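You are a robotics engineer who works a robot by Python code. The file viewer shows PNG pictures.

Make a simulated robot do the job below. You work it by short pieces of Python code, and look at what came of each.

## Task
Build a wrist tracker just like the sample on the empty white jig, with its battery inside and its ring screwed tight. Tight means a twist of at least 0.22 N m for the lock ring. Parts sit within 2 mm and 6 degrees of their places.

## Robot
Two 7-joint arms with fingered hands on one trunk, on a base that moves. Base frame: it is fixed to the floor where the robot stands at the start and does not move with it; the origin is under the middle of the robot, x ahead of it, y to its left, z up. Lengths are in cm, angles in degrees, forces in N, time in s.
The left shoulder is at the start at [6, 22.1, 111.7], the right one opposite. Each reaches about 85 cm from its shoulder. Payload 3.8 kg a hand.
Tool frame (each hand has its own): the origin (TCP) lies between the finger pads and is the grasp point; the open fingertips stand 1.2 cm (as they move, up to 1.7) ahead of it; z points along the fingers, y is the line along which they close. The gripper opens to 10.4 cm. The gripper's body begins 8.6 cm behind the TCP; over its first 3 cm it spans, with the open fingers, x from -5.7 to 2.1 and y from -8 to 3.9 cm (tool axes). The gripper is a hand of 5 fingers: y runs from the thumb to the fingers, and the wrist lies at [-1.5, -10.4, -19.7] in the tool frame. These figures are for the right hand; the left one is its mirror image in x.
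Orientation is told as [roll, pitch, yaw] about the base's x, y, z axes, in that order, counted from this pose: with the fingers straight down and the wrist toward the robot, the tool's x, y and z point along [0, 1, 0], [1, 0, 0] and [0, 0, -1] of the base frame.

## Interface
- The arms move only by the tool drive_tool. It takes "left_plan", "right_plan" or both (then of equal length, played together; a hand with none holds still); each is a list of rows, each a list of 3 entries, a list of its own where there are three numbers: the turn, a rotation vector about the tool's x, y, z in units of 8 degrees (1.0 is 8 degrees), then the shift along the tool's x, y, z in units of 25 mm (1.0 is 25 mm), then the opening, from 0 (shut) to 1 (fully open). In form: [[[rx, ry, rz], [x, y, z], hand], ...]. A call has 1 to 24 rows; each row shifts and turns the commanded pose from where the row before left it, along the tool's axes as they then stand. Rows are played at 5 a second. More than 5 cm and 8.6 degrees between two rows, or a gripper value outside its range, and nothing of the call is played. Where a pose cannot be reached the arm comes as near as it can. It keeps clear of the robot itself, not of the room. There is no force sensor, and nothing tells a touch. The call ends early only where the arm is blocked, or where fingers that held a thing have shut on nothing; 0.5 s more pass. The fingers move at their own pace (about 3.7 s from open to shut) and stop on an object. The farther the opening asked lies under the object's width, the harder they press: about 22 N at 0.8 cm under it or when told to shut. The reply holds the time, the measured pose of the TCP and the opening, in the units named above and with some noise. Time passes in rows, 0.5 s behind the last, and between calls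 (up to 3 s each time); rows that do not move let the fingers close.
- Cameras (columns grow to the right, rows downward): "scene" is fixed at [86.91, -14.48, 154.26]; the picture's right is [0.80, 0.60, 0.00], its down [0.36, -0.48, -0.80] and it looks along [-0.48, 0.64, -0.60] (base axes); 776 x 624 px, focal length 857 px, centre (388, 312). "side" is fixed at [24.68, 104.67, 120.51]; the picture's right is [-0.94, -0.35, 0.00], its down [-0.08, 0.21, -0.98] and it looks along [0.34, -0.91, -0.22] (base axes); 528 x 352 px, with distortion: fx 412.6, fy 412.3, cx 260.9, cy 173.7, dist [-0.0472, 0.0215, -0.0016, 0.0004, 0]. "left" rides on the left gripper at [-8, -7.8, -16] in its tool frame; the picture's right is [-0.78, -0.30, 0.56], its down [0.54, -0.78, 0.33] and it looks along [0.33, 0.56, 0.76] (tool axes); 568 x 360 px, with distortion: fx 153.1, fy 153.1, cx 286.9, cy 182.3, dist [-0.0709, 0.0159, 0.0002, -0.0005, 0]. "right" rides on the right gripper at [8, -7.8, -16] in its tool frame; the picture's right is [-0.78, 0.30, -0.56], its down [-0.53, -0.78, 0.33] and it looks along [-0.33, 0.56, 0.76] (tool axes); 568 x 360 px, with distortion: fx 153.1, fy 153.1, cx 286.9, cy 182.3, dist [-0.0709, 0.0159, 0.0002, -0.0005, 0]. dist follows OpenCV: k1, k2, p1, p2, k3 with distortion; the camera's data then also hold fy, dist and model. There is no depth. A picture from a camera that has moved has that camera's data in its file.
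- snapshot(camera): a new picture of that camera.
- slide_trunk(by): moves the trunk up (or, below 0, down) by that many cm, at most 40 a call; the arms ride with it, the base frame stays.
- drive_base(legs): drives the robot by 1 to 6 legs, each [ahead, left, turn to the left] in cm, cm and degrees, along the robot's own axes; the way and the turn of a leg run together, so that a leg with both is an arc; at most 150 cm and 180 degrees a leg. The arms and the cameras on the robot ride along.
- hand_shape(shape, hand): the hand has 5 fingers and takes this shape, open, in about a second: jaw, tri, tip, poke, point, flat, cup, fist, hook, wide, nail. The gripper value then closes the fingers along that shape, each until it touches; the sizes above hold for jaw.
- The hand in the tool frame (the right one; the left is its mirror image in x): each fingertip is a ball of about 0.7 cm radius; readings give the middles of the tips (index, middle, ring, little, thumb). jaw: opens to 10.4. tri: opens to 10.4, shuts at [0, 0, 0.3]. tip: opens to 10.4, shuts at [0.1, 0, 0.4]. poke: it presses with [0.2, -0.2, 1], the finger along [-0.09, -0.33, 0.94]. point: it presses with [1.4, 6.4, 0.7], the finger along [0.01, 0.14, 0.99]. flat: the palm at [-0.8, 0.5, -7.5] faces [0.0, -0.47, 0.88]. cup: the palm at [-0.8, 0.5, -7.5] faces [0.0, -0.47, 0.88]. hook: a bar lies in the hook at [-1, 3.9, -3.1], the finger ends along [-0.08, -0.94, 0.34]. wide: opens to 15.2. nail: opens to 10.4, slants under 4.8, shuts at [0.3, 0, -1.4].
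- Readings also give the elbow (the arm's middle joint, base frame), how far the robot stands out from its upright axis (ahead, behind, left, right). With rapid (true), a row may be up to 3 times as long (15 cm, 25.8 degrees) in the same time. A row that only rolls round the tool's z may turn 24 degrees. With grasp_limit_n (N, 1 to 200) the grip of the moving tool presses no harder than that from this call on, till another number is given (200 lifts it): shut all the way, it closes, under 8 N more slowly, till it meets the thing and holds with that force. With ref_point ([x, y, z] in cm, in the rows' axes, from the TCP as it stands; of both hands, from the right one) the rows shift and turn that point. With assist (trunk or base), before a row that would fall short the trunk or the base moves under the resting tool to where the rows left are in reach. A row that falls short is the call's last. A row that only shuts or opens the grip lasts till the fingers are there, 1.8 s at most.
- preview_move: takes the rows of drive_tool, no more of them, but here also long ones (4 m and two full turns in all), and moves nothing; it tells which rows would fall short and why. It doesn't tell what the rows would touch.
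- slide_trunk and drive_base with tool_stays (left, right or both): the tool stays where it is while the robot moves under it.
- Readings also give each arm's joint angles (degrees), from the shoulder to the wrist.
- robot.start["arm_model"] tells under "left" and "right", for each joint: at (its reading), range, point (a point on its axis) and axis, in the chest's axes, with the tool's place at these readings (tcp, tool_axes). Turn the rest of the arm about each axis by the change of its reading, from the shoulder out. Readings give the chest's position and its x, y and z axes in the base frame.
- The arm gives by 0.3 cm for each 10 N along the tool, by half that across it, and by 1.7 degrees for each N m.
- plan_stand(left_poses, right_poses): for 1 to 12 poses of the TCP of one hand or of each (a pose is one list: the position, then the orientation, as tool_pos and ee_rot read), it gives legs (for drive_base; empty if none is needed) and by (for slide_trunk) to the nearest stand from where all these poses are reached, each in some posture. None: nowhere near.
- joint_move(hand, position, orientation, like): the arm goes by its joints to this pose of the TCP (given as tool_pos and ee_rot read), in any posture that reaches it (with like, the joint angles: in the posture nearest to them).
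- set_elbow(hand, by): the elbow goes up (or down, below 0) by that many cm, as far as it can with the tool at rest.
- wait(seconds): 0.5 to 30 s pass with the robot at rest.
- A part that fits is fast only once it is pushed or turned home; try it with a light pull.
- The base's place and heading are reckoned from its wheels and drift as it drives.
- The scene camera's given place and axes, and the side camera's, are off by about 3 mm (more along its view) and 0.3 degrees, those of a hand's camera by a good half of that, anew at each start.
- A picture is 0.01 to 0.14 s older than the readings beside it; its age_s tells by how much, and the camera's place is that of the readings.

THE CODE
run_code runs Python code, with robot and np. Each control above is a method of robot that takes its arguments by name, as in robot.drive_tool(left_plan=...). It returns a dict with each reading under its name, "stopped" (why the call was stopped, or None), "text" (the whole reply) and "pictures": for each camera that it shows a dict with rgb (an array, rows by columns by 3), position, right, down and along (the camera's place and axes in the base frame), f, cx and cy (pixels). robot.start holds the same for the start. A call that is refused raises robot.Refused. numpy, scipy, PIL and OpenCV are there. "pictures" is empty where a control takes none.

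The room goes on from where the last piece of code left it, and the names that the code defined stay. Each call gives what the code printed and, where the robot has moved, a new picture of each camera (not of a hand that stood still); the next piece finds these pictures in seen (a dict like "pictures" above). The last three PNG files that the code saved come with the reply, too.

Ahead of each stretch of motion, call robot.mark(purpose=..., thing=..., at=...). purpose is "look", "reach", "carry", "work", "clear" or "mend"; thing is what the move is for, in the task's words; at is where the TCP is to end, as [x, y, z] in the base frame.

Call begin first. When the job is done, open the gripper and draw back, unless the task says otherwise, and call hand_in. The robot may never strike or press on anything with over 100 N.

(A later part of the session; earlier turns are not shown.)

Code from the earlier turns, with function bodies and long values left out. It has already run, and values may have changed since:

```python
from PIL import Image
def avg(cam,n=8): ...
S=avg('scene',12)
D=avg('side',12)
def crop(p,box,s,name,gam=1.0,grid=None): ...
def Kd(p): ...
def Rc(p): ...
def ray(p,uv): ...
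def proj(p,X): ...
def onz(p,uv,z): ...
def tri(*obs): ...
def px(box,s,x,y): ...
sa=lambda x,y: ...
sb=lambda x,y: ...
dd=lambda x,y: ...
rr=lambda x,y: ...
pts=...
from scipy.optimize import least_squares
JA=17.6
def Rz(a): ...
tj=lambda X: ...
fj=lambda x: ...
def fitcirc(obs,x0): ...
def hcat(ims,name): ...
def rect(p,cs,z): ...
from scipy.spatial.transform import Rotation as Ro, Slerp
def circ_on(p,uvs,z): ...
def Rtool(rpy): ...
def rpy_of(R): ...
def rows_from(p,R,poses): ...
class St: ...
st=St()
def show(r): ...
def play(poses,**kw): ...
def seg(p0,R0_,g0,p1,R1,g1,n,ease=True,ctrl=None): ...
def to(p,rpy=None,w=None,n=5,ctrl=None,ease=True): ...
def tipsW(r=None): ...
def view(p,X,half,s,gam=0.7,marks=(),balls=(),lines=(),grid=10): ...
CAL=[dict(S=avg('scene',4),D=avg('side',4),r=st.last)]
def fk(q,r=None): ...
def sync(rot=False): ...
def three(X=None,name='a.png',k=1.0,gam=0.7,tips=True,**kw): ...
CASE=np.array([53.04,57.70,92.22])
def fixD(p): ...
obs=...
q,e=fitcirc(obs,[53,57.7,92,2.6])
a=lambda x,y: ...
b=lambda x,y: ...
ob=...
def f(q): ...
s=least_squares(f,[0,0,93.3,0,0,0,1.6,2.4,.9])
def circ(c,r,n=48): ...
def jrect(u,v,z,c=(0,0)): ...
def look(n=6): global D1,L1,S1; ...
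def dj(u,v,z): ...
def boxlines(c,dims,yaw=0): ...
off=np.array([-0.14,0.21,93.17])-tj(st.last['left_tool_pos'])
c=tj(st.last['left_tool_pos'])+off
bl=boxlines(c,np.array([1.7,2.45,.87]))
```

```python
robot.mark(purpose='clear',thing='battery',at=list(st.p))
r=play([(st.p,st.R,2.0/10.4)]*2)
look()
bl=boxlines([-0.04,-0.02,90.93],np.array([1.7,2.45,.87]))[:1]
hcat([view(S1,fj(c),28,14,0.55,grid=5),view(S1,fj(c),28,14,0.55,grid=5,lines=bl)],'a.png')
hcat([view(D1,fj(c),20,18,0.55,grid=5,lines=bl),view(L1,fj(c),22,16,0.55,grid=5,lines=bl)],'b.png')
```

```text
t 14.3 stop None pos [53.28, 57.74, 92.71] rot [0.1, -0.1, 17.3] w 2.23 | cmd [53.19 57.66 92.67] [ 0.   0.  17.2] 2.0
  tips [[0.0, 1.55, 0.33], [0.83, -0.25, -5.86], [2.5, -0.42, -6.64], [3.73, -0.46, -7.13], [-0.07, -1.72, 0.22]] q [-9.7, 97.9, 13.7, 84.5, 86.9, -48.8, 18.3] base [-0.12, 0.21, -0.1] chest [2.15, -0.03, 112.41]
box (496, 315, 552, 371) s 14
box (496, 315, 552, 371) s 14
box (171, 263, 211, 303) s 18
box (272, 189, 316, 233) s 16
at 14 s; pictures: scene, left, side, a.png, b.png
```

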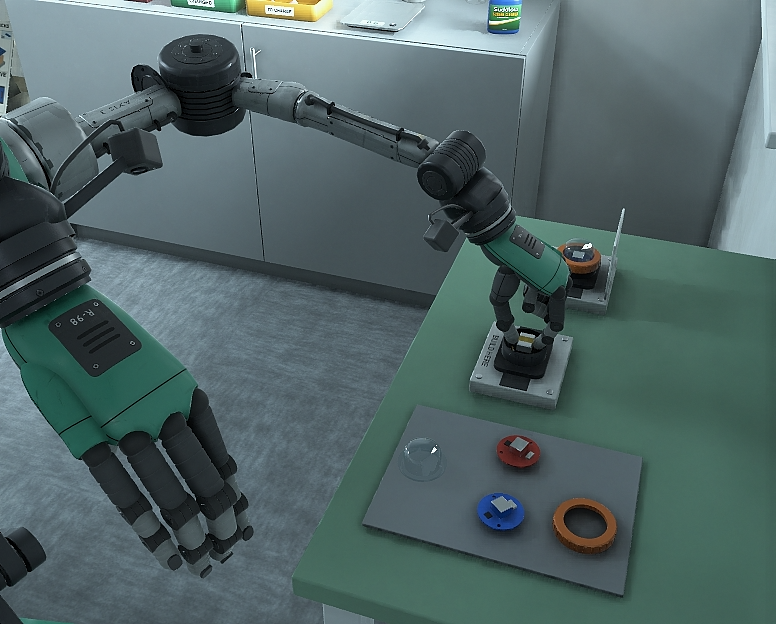

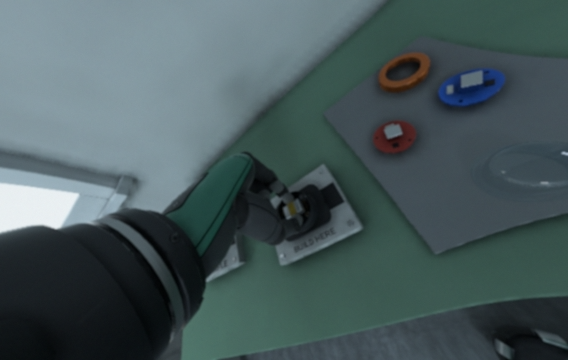

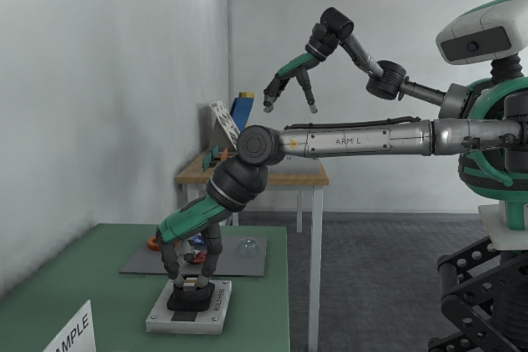

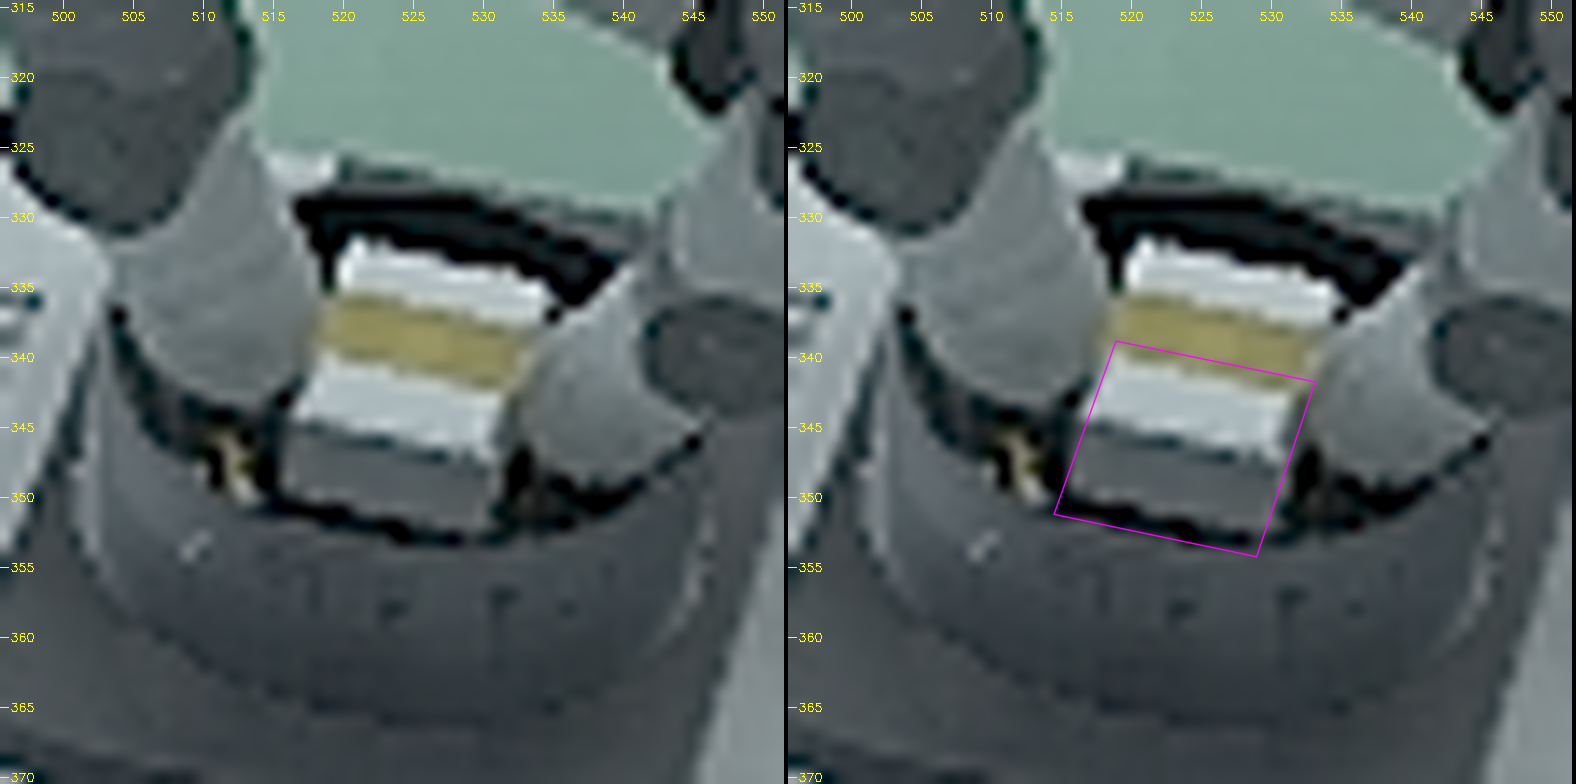

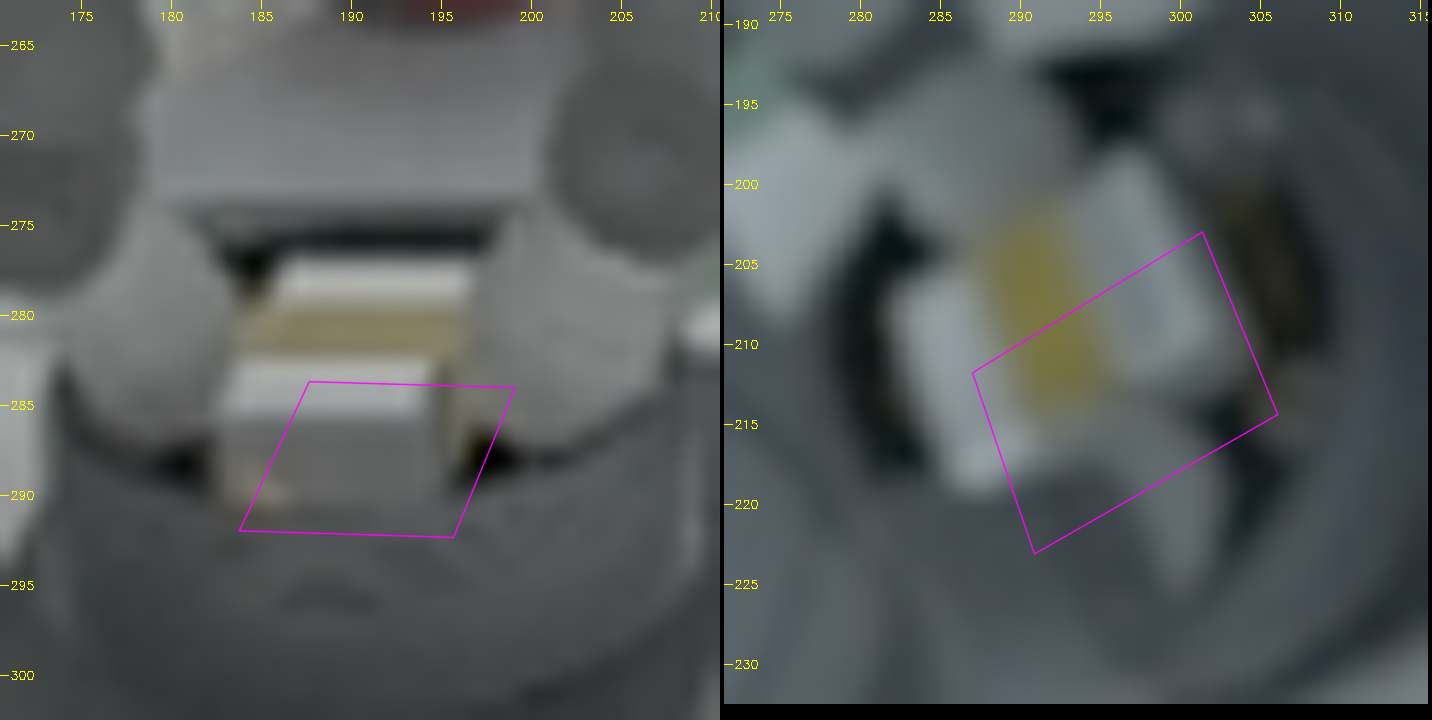

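```python
look(); print(S1['age_s'],D1['age_s'],L1['age_s'])
bl=boxlines([-0.03,-0.02,91.97],np.array([1.8,2.5,.87]))
hcat([view(S1,fj(c),22,14,0.55,grid=5,lines=bl),view(D1,fj(c),17,18,0.55,grid=5,lines=bl)],'a.png')
bay=[jrect(.95,1.37,90.5,(-.03,-.02)),jrect(1.05,1.47,90.85,(-.03,-.02))]
hcat([view(S,fj(c),22,14,0.55,grid=5,lines=bay),view(D,fj(c),17,18,0.55,grid=5,lines=bay)],'b.png')
```

```text
0.024 0.015 0.021
box (502, 321, 546, 365) s 14
box (174, 266, 208, 300) s 18
box (502, 321, 546, 365) s 14
box (174, 266, 208, 300) s 18
at 14 s; pictures: a.png, b.png
```

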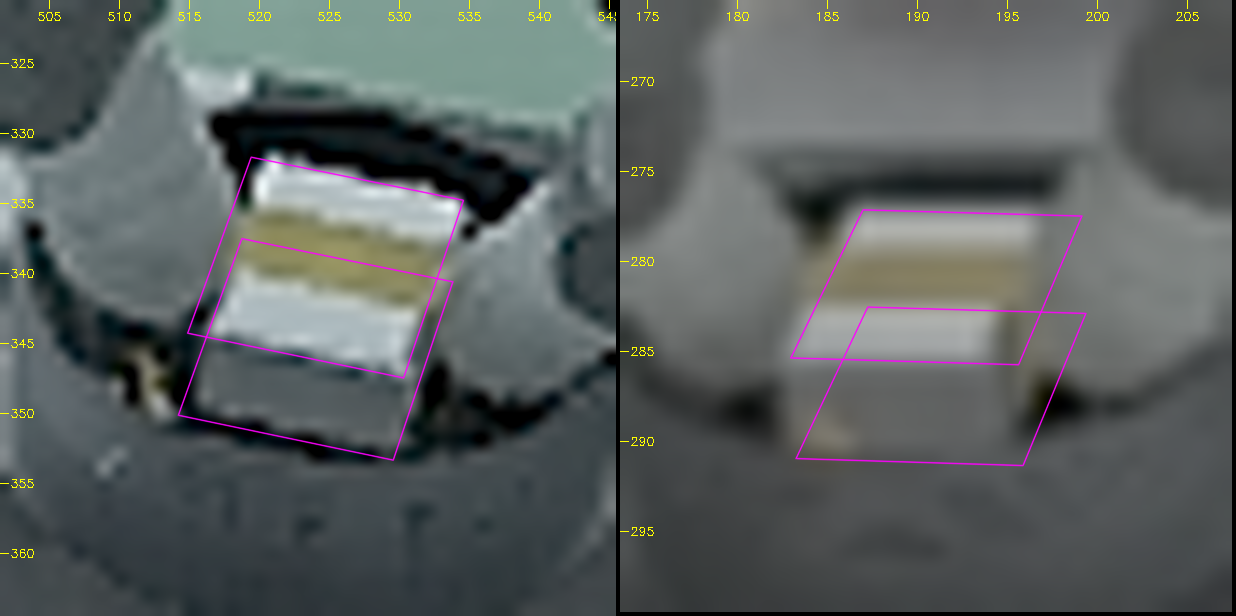

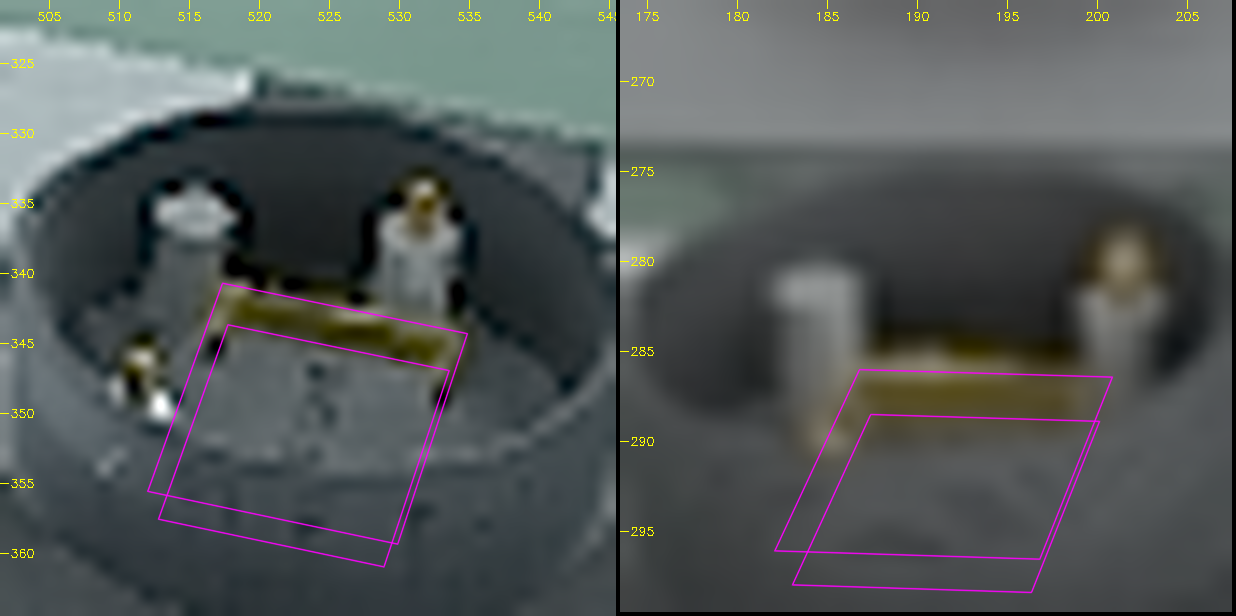

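```python
robot.mark(purpose='carry',thing='battery',at=list(st.p+dj(-0.11,0,0)))
r=play(to(st.p+dj(-0.11,0,0),n=1))
look()
bl=boxlines([-0.03,-0.02,91.97],np.array([1.8,2.5,.87]))[:1]+boxlines([-0.03,-0.02,90.93],np.array([1.8,2.5,.87]))[:1]
hcat([view(S1,fj(c),22,14,0.55,grid=5,lines=bl),view(D1,fj(c),17,18,0.55,grid=5,lines=bl)],'a.png')
hcat([view(S1,fj(c),22,14,0.55,grid=5),view(L1,fj(c),20,15,0.55,grid=5)],'b.png')
```

```text
t 15.0 stop None pos [53.07, 57.75, 92.74] rot [0.1, -0.1, 17.3] w 1.93 | cmd [53.08 57.62 92.67] [ 0.   0.  17.2] 2.0
  tips [[-0.07, 1.33, 0.23], [0.88, -0.42, -5.33], [2.45, -0.67, -6.0], [3.64, -0.84, -6.52], [-0.13, -1.58, 0.23]] q [-9.2, 97.4, 13.5, 84.6, 86.5, -49.0, 18.2] base [-0.12, 0.21, -0.1] chest [2.12, -0.06, 112.42]
box (502, 321, 546, 365) s 14
box (174, 266, 208, 300) s 18
box (502, 321, 546, 365) s 14
box (274, 190, 314, 230) s 15
at 15 s; pictures: scene, side, a.png, b.png
```

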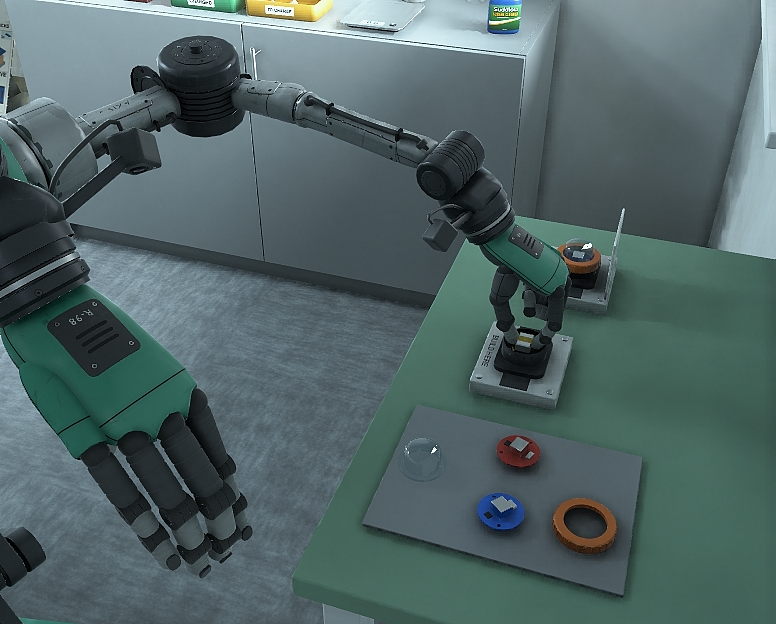

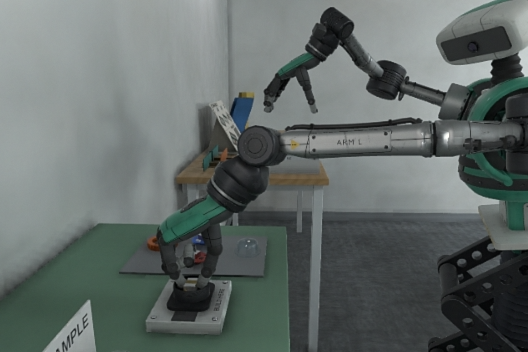

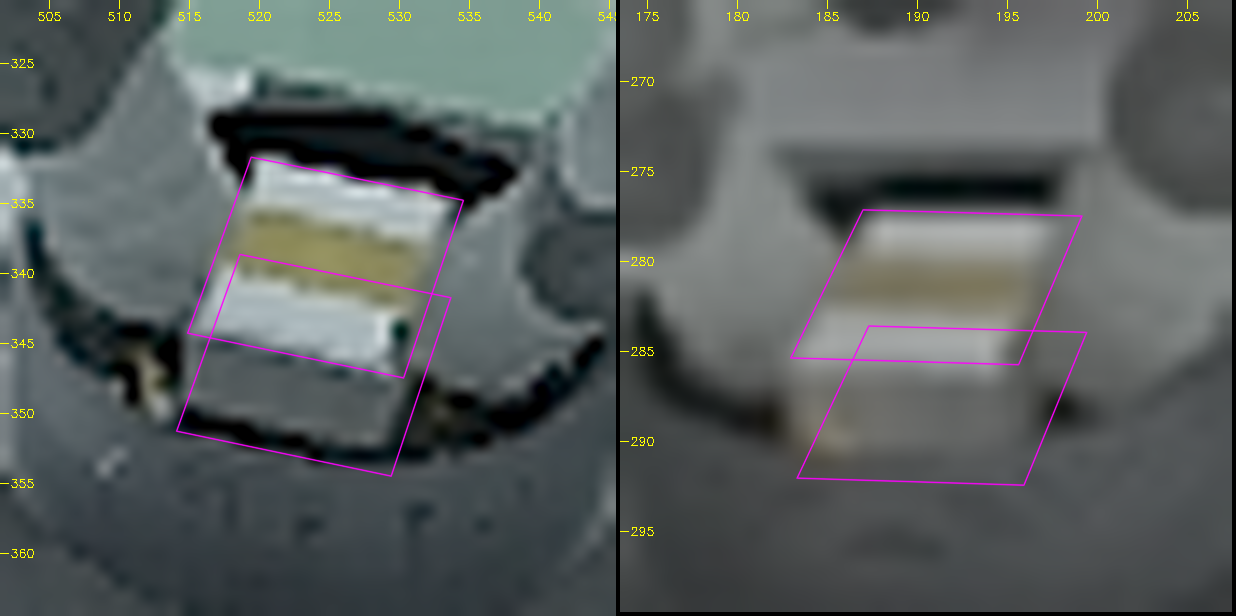

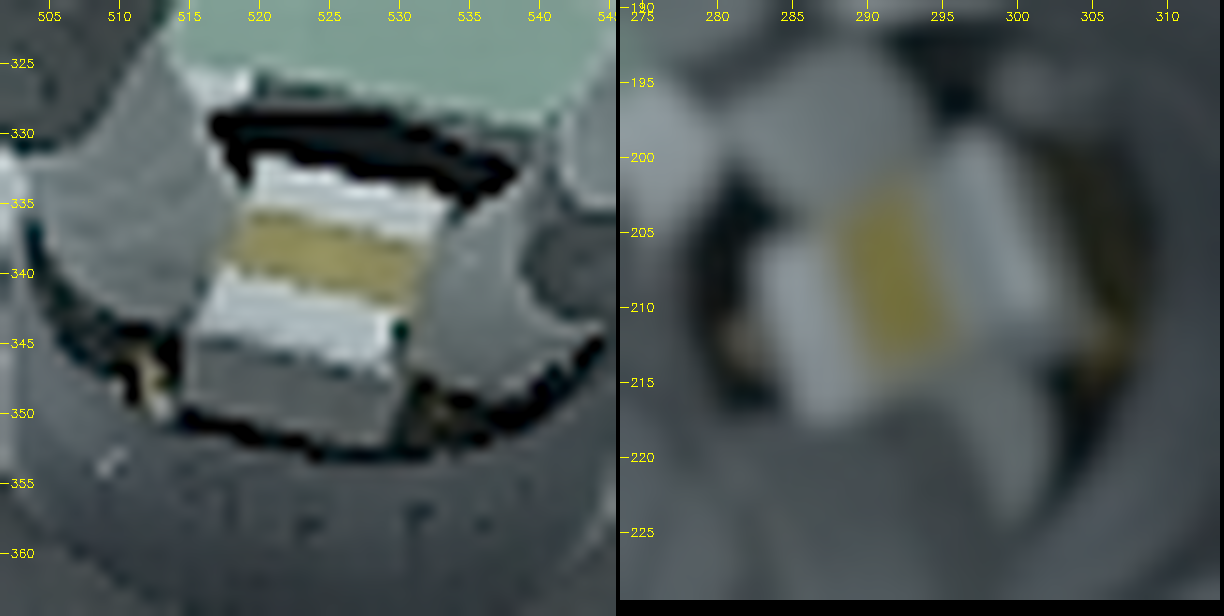

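```python
robot.mark(purpose='clear',thing='battery',at=list(st.p))
r=play([(st.p,st.R,2.6/10.4)]*2)
look()
bl=boxlines([-0.03,-0.02,90.93],np.array([1.8,2.5,.87]))[:1]
hcat([view(S1,fj(c),22,14,0.55,grid=5,lines=bl),view(D1,fj(c),17,18,0.55,grid=5,lines=bl)],'a.png')
hcat([view(S1,fj(c),22,14,0.55,grid=5),view(L1,fj(c),20,15,0.55,grid=5)],'b.png')
```

```text
t 16.5 stop None pos [53.16, 57.78, 92.69] rot [0.1, -0.1, 17.3] w 2.74 | cmd [53.08 57.62 92.67] [ 0.   0.  17.2] 2.6
  tips [[-0.12, 1.47, 0.14], [0.9, -0.25, -5.31], [2.45, -0.67, -6.0], [3.64, -0.84, -6.52], [0.06, -1.69, 0.15]] q [-9.3, 97.5, 13.5, 84.6, 86.5, -48.9, 18.2] base [-0.12, 0.21, -0.1] chest [2.16, -0.05, 112.41]
box (502, 321, 546, 365) s 14
box (174, 266, 208, 300) s 18
box (502, 321, 546, 365) s 14
box (275, 191, 315, 231) s 15
at 16 s; pictures: scene, left, side, a.png, b.png
```

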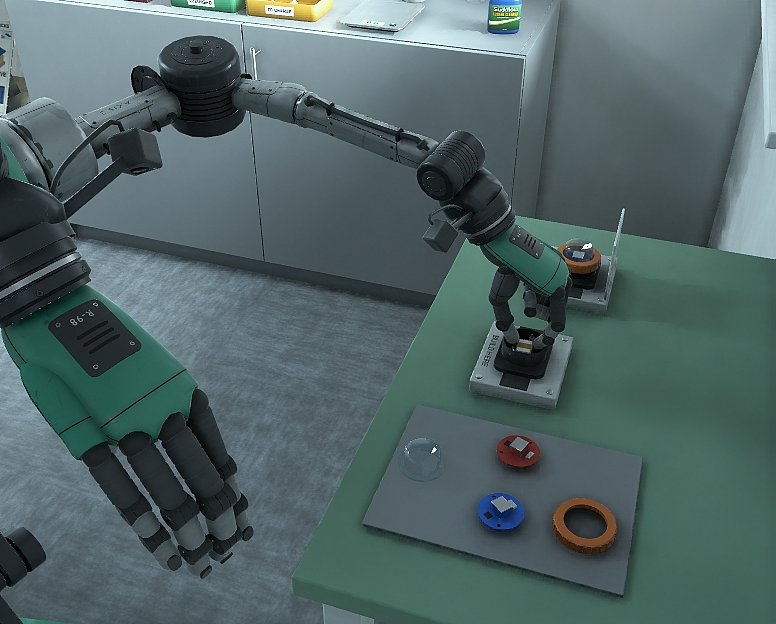

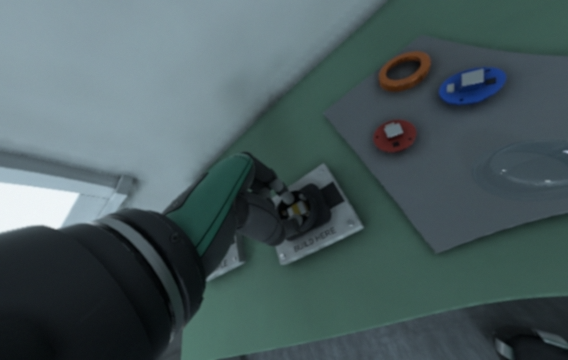

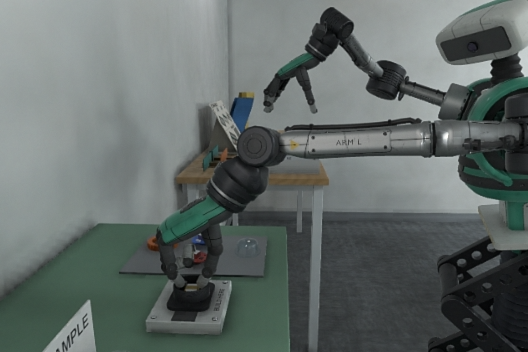

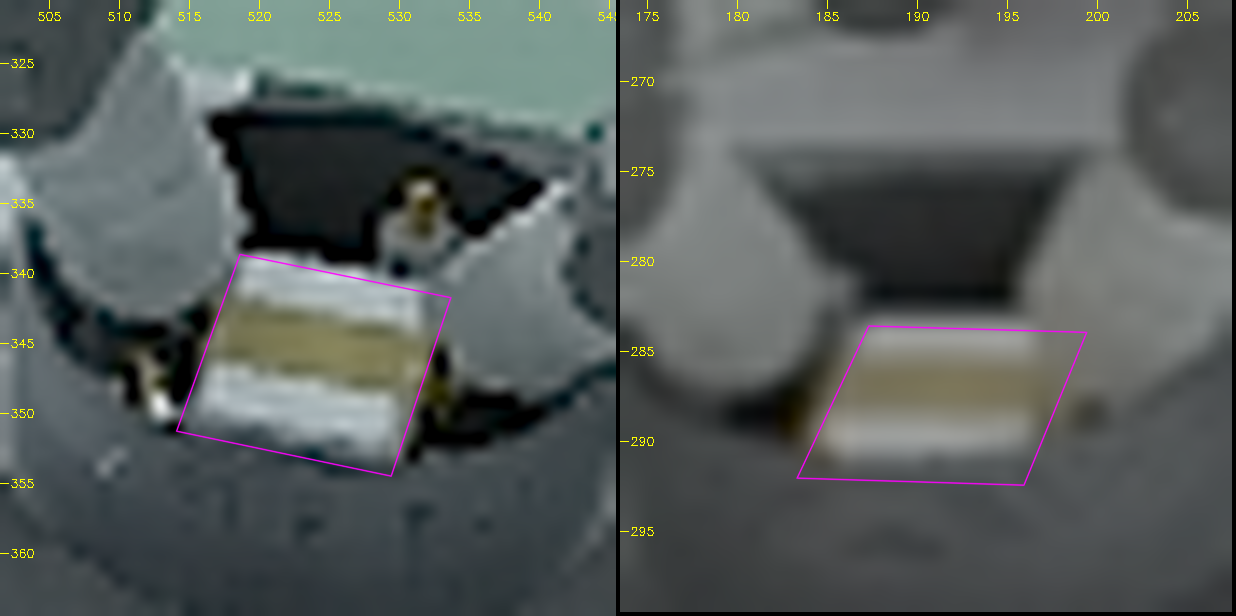

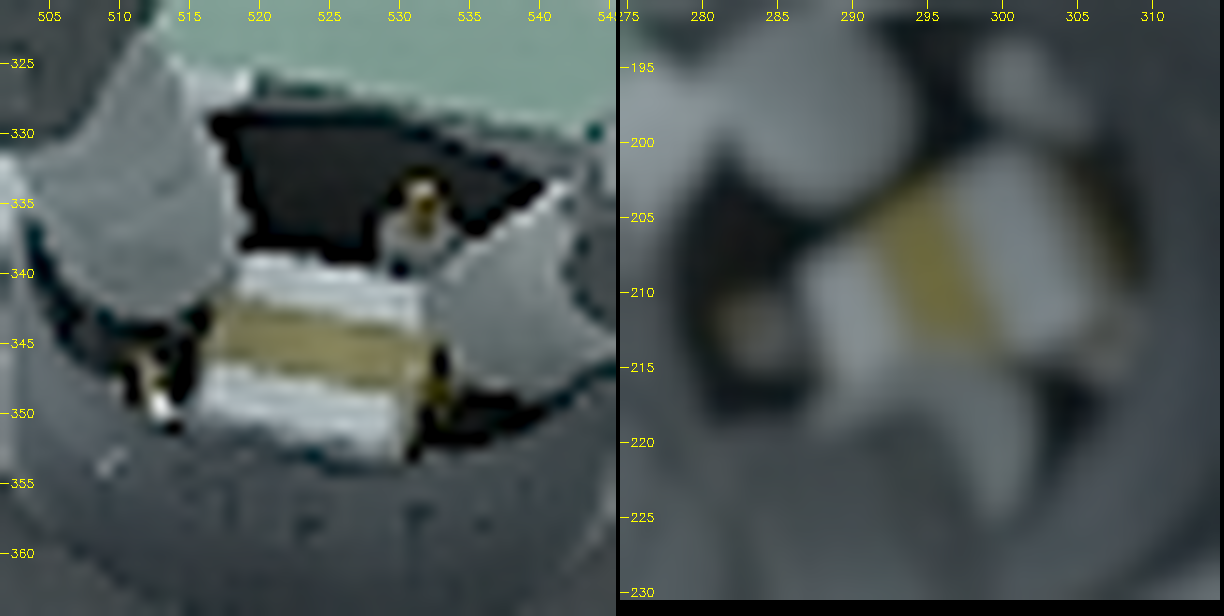

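```python
for th in (0,6,10,15):
    W=[([53,57.7,96],[0,0,17]),([62.7,36.2,95],[th,0,-21.8]),([62.7,36.2,90.8],[th,0,-21.8]),([62.7,36.2,96],[th,0,-21.8]),([53,57.7,96],[th,0,-72.6]),([53,57.7,92.6],[th,0,-72.6]),([53.5,58.5,92.6],[th,0,-80])]
    print(th,robot.preview_move(left_plan=rows_from(st.p,st.R,[(q,Rtool(y),.3) for q,y in W]))['text'][:300])
sh=np.array([6,22.1,111.7])
for th,y in ((0,-60),(0,-72.6),(10,-72.6),(15,-72.6),(0,17)): print(th,y,np.linalg.norm(np.array([53,57.7,93])+Rtool([th,0,y])@[1.5,-10.4,-19.7]-sh))
a=lambda x,y:px((472,486),18,x,y)
for z in (89.9,90.0,90.1): print(z,[(Rz(68.4).T@(onz(S,a(*c),z)-[62.745,36.2,0])).round(2) for c in [(700,235),(818,355),(745,392)]], (Rz(68.4).T@(onz(S,a(745,425),89.7)-[62.745,36.2,0])).round(2))
```

```text
0 left hand would fall short: row 5, 6, 7 (row 5: joint 1, 5 at its end (1 is at the shoulder); short by 3.7 cm and 8.0 degrees; no clear posture reaches the last pose from here; it does with the base 7.1 cm ahead and 7.1 to the left; it does with the tool turned by [25.0, -17.0, 0.0] degrees about th
6 left hand would fall short: row 5, 6, 7 (row 5: joint 1, 5 at its end (1 is at the shoulder); short by 0.8 cm and 2.0 degrees; no clear posture reaches the last pose from here; it does with the base 7.1 cm ahead and 7.1 to the left; it does with the tool turned by [24.0, -17.0, 2.0] degrees about th
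10 left hand would fall short: row 7 (row 7: joint 1, 5 at its end (1 is at the shoulder); short by 0.7 cm and 5.0 degrees; the last pose is in reach with the trunk moved by -10.0 cm; with assist the robot looks for a place from which the rows are in reach)
left fingertips at the last pose, as now bent
15 every row is in reach
left fingertips at the last pose, as now bent (base frame): [[53.6, 57.1, 92.4], [52.8, 58.8, 98.0], [54.1, 59.4, 99.1], [55.0, 59.7, 99.9], [53.1, 60.3, 92.5]]
0 -60 62.57598639196913
0 -72.6 64.56399184440137
10 -72.6 61.544684289747615
15 -72.6 60.06256309950904
0 17 49.97299278838912
89.9 [array([ 1.59,  0.48, 89.9 ]), array([ 1.6 , -0.51, 89.9 ]), array([ 1.11, -0.51, 89.9 ])] [ 1.09 -0.56 89.7 ]
90.0 [array([ 1.52,  0.42, 90.  ]), array([ 1.54, -0.57, 90.  ]), array([ 1.05, -0.57, 90.  ])] [ 1.09 -0.56 89.7 ]
90.1 [array([ 1.46,  0.36, 90.1 ]), array([ 1.48, -0.64, 90.1 ]), array([ 0.99, -0.63, 90.1 ])] [ 1.09 -0.56 89.7 ]
at 16 s; pictures: scene, side
```

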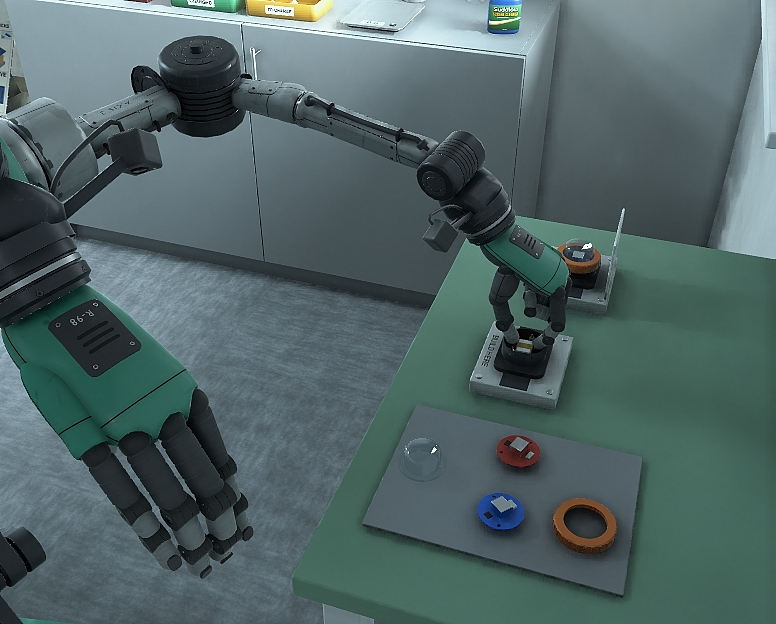

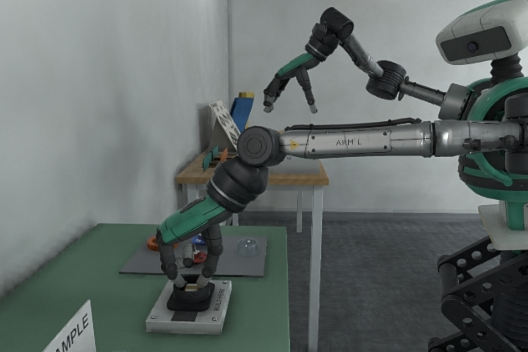

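```python
BRD=np.array([62.745,36.2,90.54])
robot.mark(purpose='reach',thing='blue board',at=[62.75,36.2,91.0])
r=play(to([62.75,36.2,92.0],[0,0,68.4],None,n=15,ctrl=[[53.08,57.6,99],[62.75,37,98.5]]))
look(); three(BRD)
bl=boxlines([-0.03,-0.02,90.96],np.array([1.75,2.5,.87]))[:1]
c=np.array([0,0,91.5])
hcat([view(S1,fj(c),22,12,0.55,grid=5),view(S1,fj(c),22,12,0.55,grid=5,lines=bl),view(D1,fj(c),17,16,0.55,grid=5,lines=bl)],'b.png')
a_=crop(D,(180,228,220,272),16,None,1.0,5).astype(float); Image.fromarray(np.clip((a_-35)*4.5,0,255).astype(np.uint8)).save('c.png')
```

```text
t 20.7 stop None pos [62.61, 36.47, 92.24] rot [0.2, 0.1, 68.2] w 2.66 | cmd [62.75 36.2  92.  ] [ 0.   0.  68.4] 2.6
  tips [[0.04, 1.98, 0.4], [0.79, -0.37, -4.74], [2.53, -0.73, -5.54], [3.7, -0.79, -6.25], [-0.05, -2.04, 0.33]] q [-50.7, 141.4, 44.1, 79.1, 80.8, -77.1, 105.4] base [-0.12, 0.21, -0.1] chest [2.12, -0.07, 112.4]
box (466, 469, 536, 539) s 8.0
box (180, 210, 226, 256) s 12.0
box (271, 184, 327, 240) s 10.0
box (502, 323, 546, 367) s 12
box (502, 323, 546, 367) s 12
box (174, 270, 208, 304) s 16
at 21 s; pictures: scene, left, side, a.png, b.png, c.png
```

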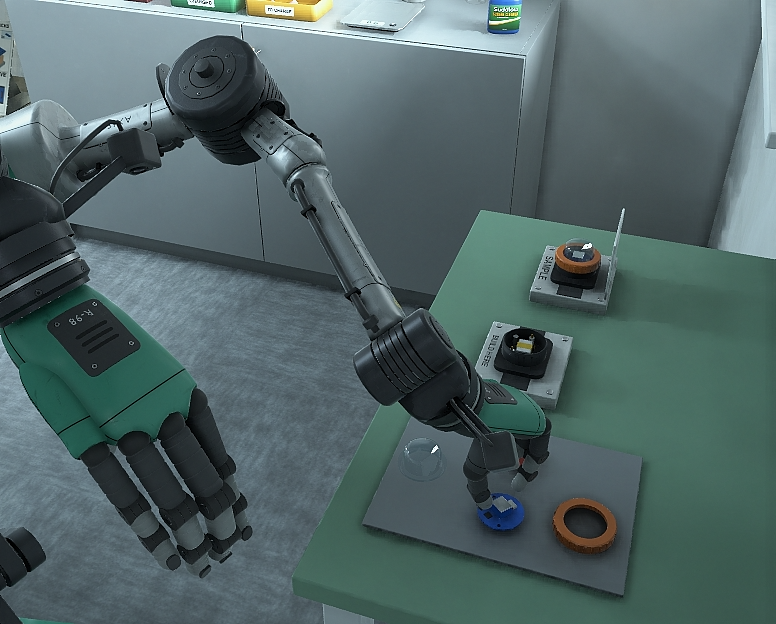

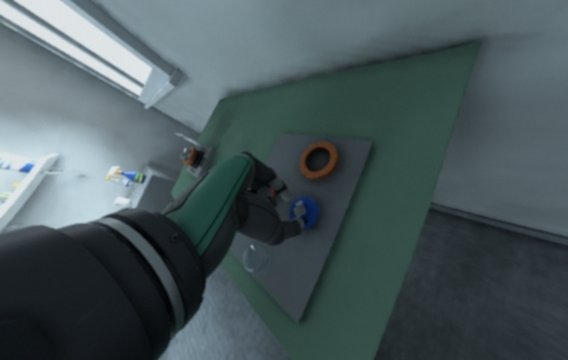

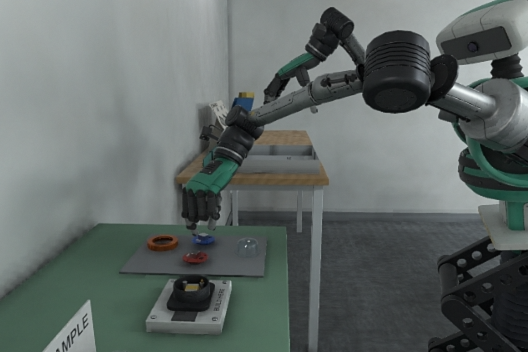

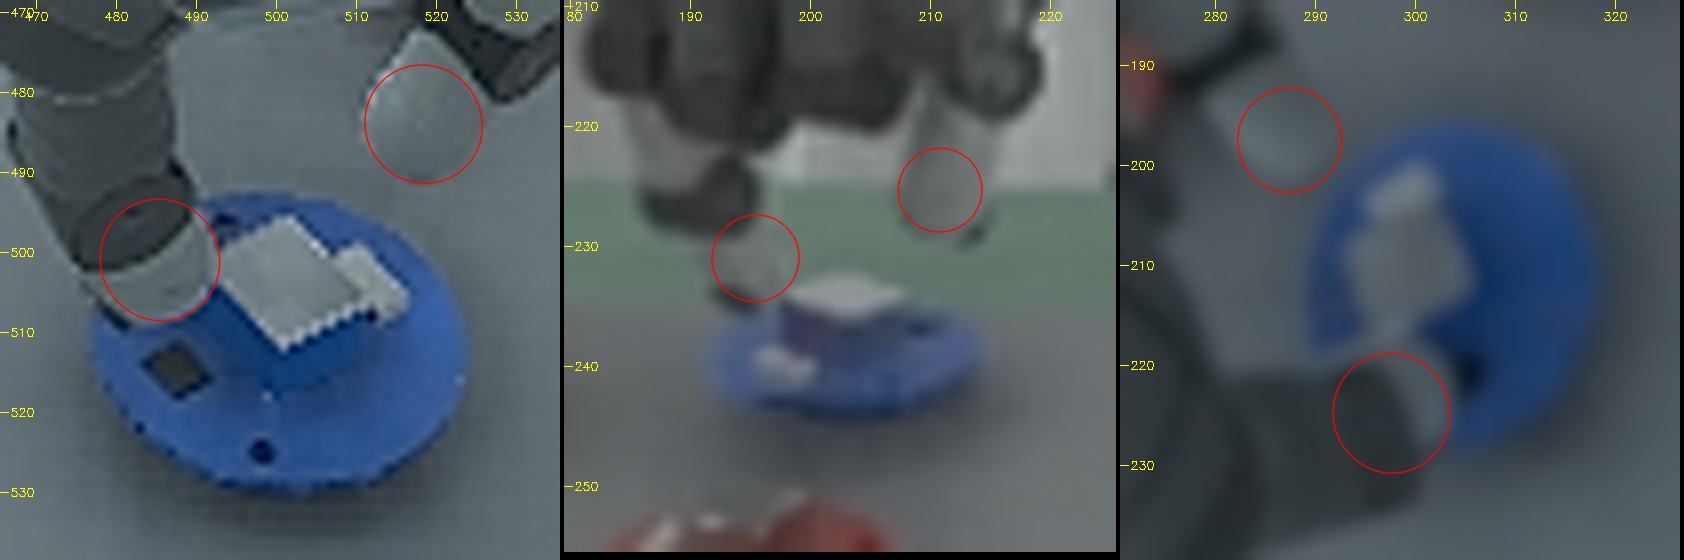

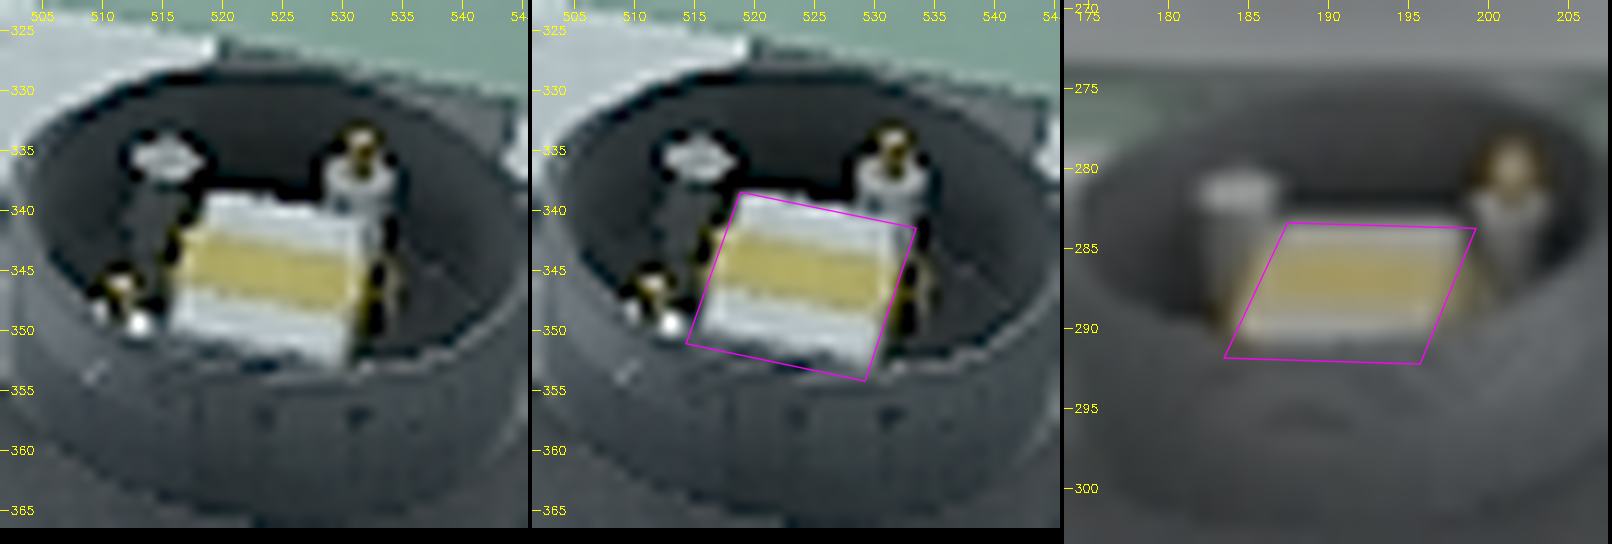

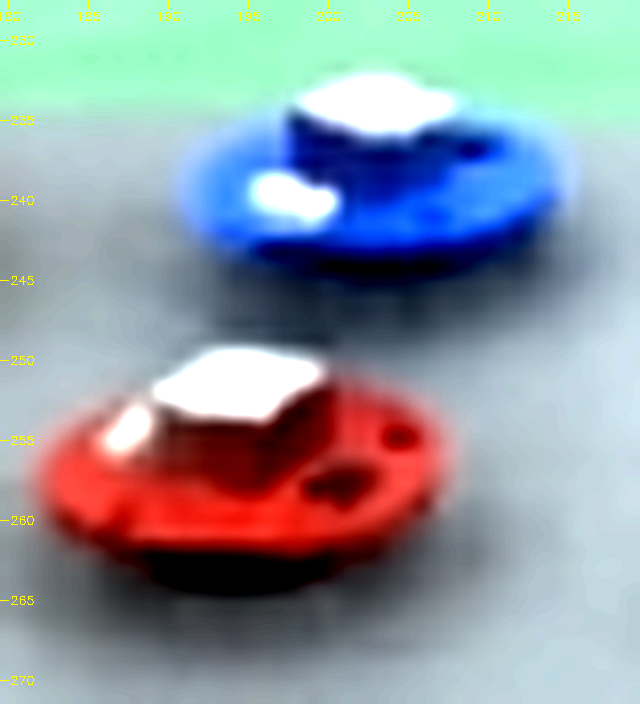

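```python
r=play(to([62.78,36.22,90.98],[0,-2.5,68.4],None,n=4))
look(); three(BRD)
print(tipsW()[[0,4]], [ (Rz(68.4).T@(t-BRD)).round(2) for t in tipsW()[[0,4]]])
```

```text
t 21.8 stop None pos [62.77, 36.26, 91.12] rot [0.2, -2.3, 68.2] w 2.66 | cmd [62.78 36.22 90.98] [-0.  -2.5 68.4] 2.6
  tips [[0.04, 1.98, 0.4], [0.79, -0.37, -4.74], [2.53, -0.73, -5.54], [3.7, -0.79, -6.25], [-0.05, -2.04, 0.33]] q [-51.5, 142.4, 42.9, 80.1, 78.5, -76.6, 108.3] base [-0.12, 0.21, -0.1] chest [2.13, -0.08, 112.39]
box (466, 469, 536, 539) s 8.0
box (180, 210, 226, 256) s 12.0
box (266, 184, 322, 240) s 10.0
[[63.472 38.127 90.8  ]
 [62.063 34.362 90.708]] [array([2.06, 0.03, 0.26]), array([-1.96, -0.04,  0.17])]
at 22 s; pictures: scene, left, side, a.png
```

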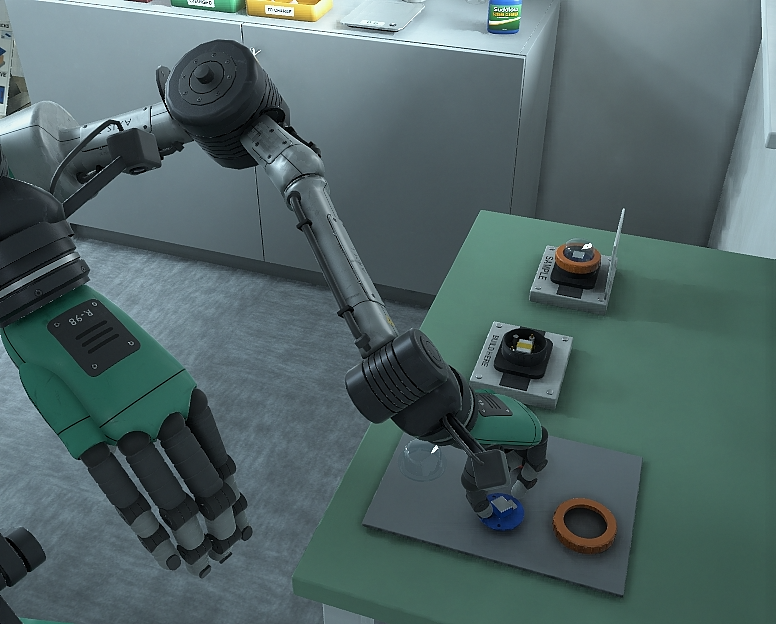

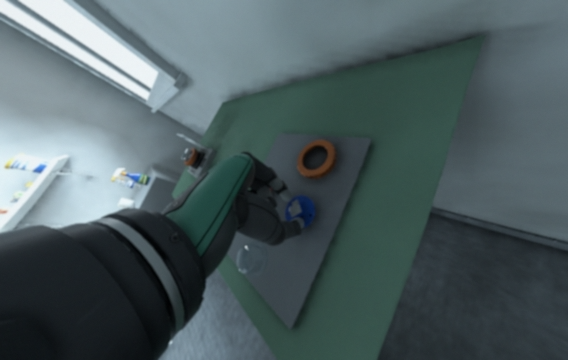

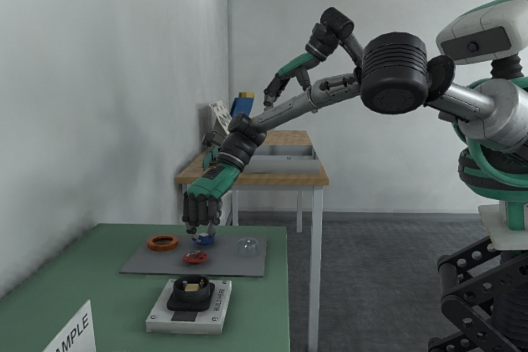

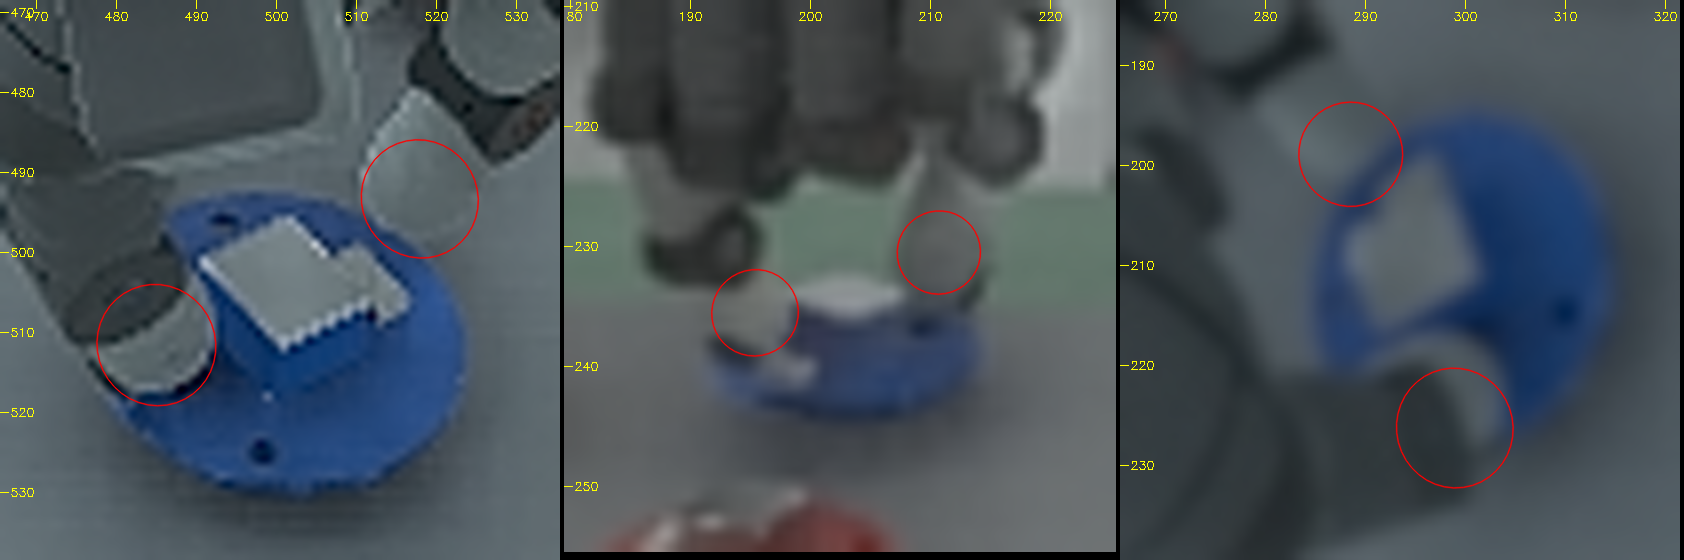

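```python
P_=to(st.p+Rz(68.4)@[-0.06,-0.04,-0.19],n=2)
P_+= [(P_[-1][0],P_[-1][1],0.0)]*2
r=play(P_,grasp_limit_n=5)
look(); three(BRD,tips=False)
print([ (Rz(68.4).T@(t-BRD)).round(2) for t in tipsW()[[0,4]]])
```

```text
t 23.8 stop None pos [62.61, 36.2, 91.07] rot [0.2, -2.3, 68.2] w 1.48 | cmd [62.8  36.15 90.79] [-0.  -2.5 68.4] 0.0
  tips [[-0.07, 1.26, 0.2], [0.84, -0.28, -5.24], [2.38, -0.65, -6.03], [3.6, -0.81, -6.69], [0.02, -1.23, 0.28]] q [-51.7, 142.4, 42.8, 80.2, 78.4, -76.5, 108.5] base [-0.12, 0.21, -0.1] chest [2.12, -0.08, 112.39]
box (466, 469, 536, 539) s 8.0
box (180, 210, 226, 256) s 12.0
box (265, 183, 321, 239) s 10.0
[array([1.22, 0.05, 0.38]), array([-1.27,  0.15,  0.2 ])]
at 24 s; pictures: scene, left, side, a.png
```

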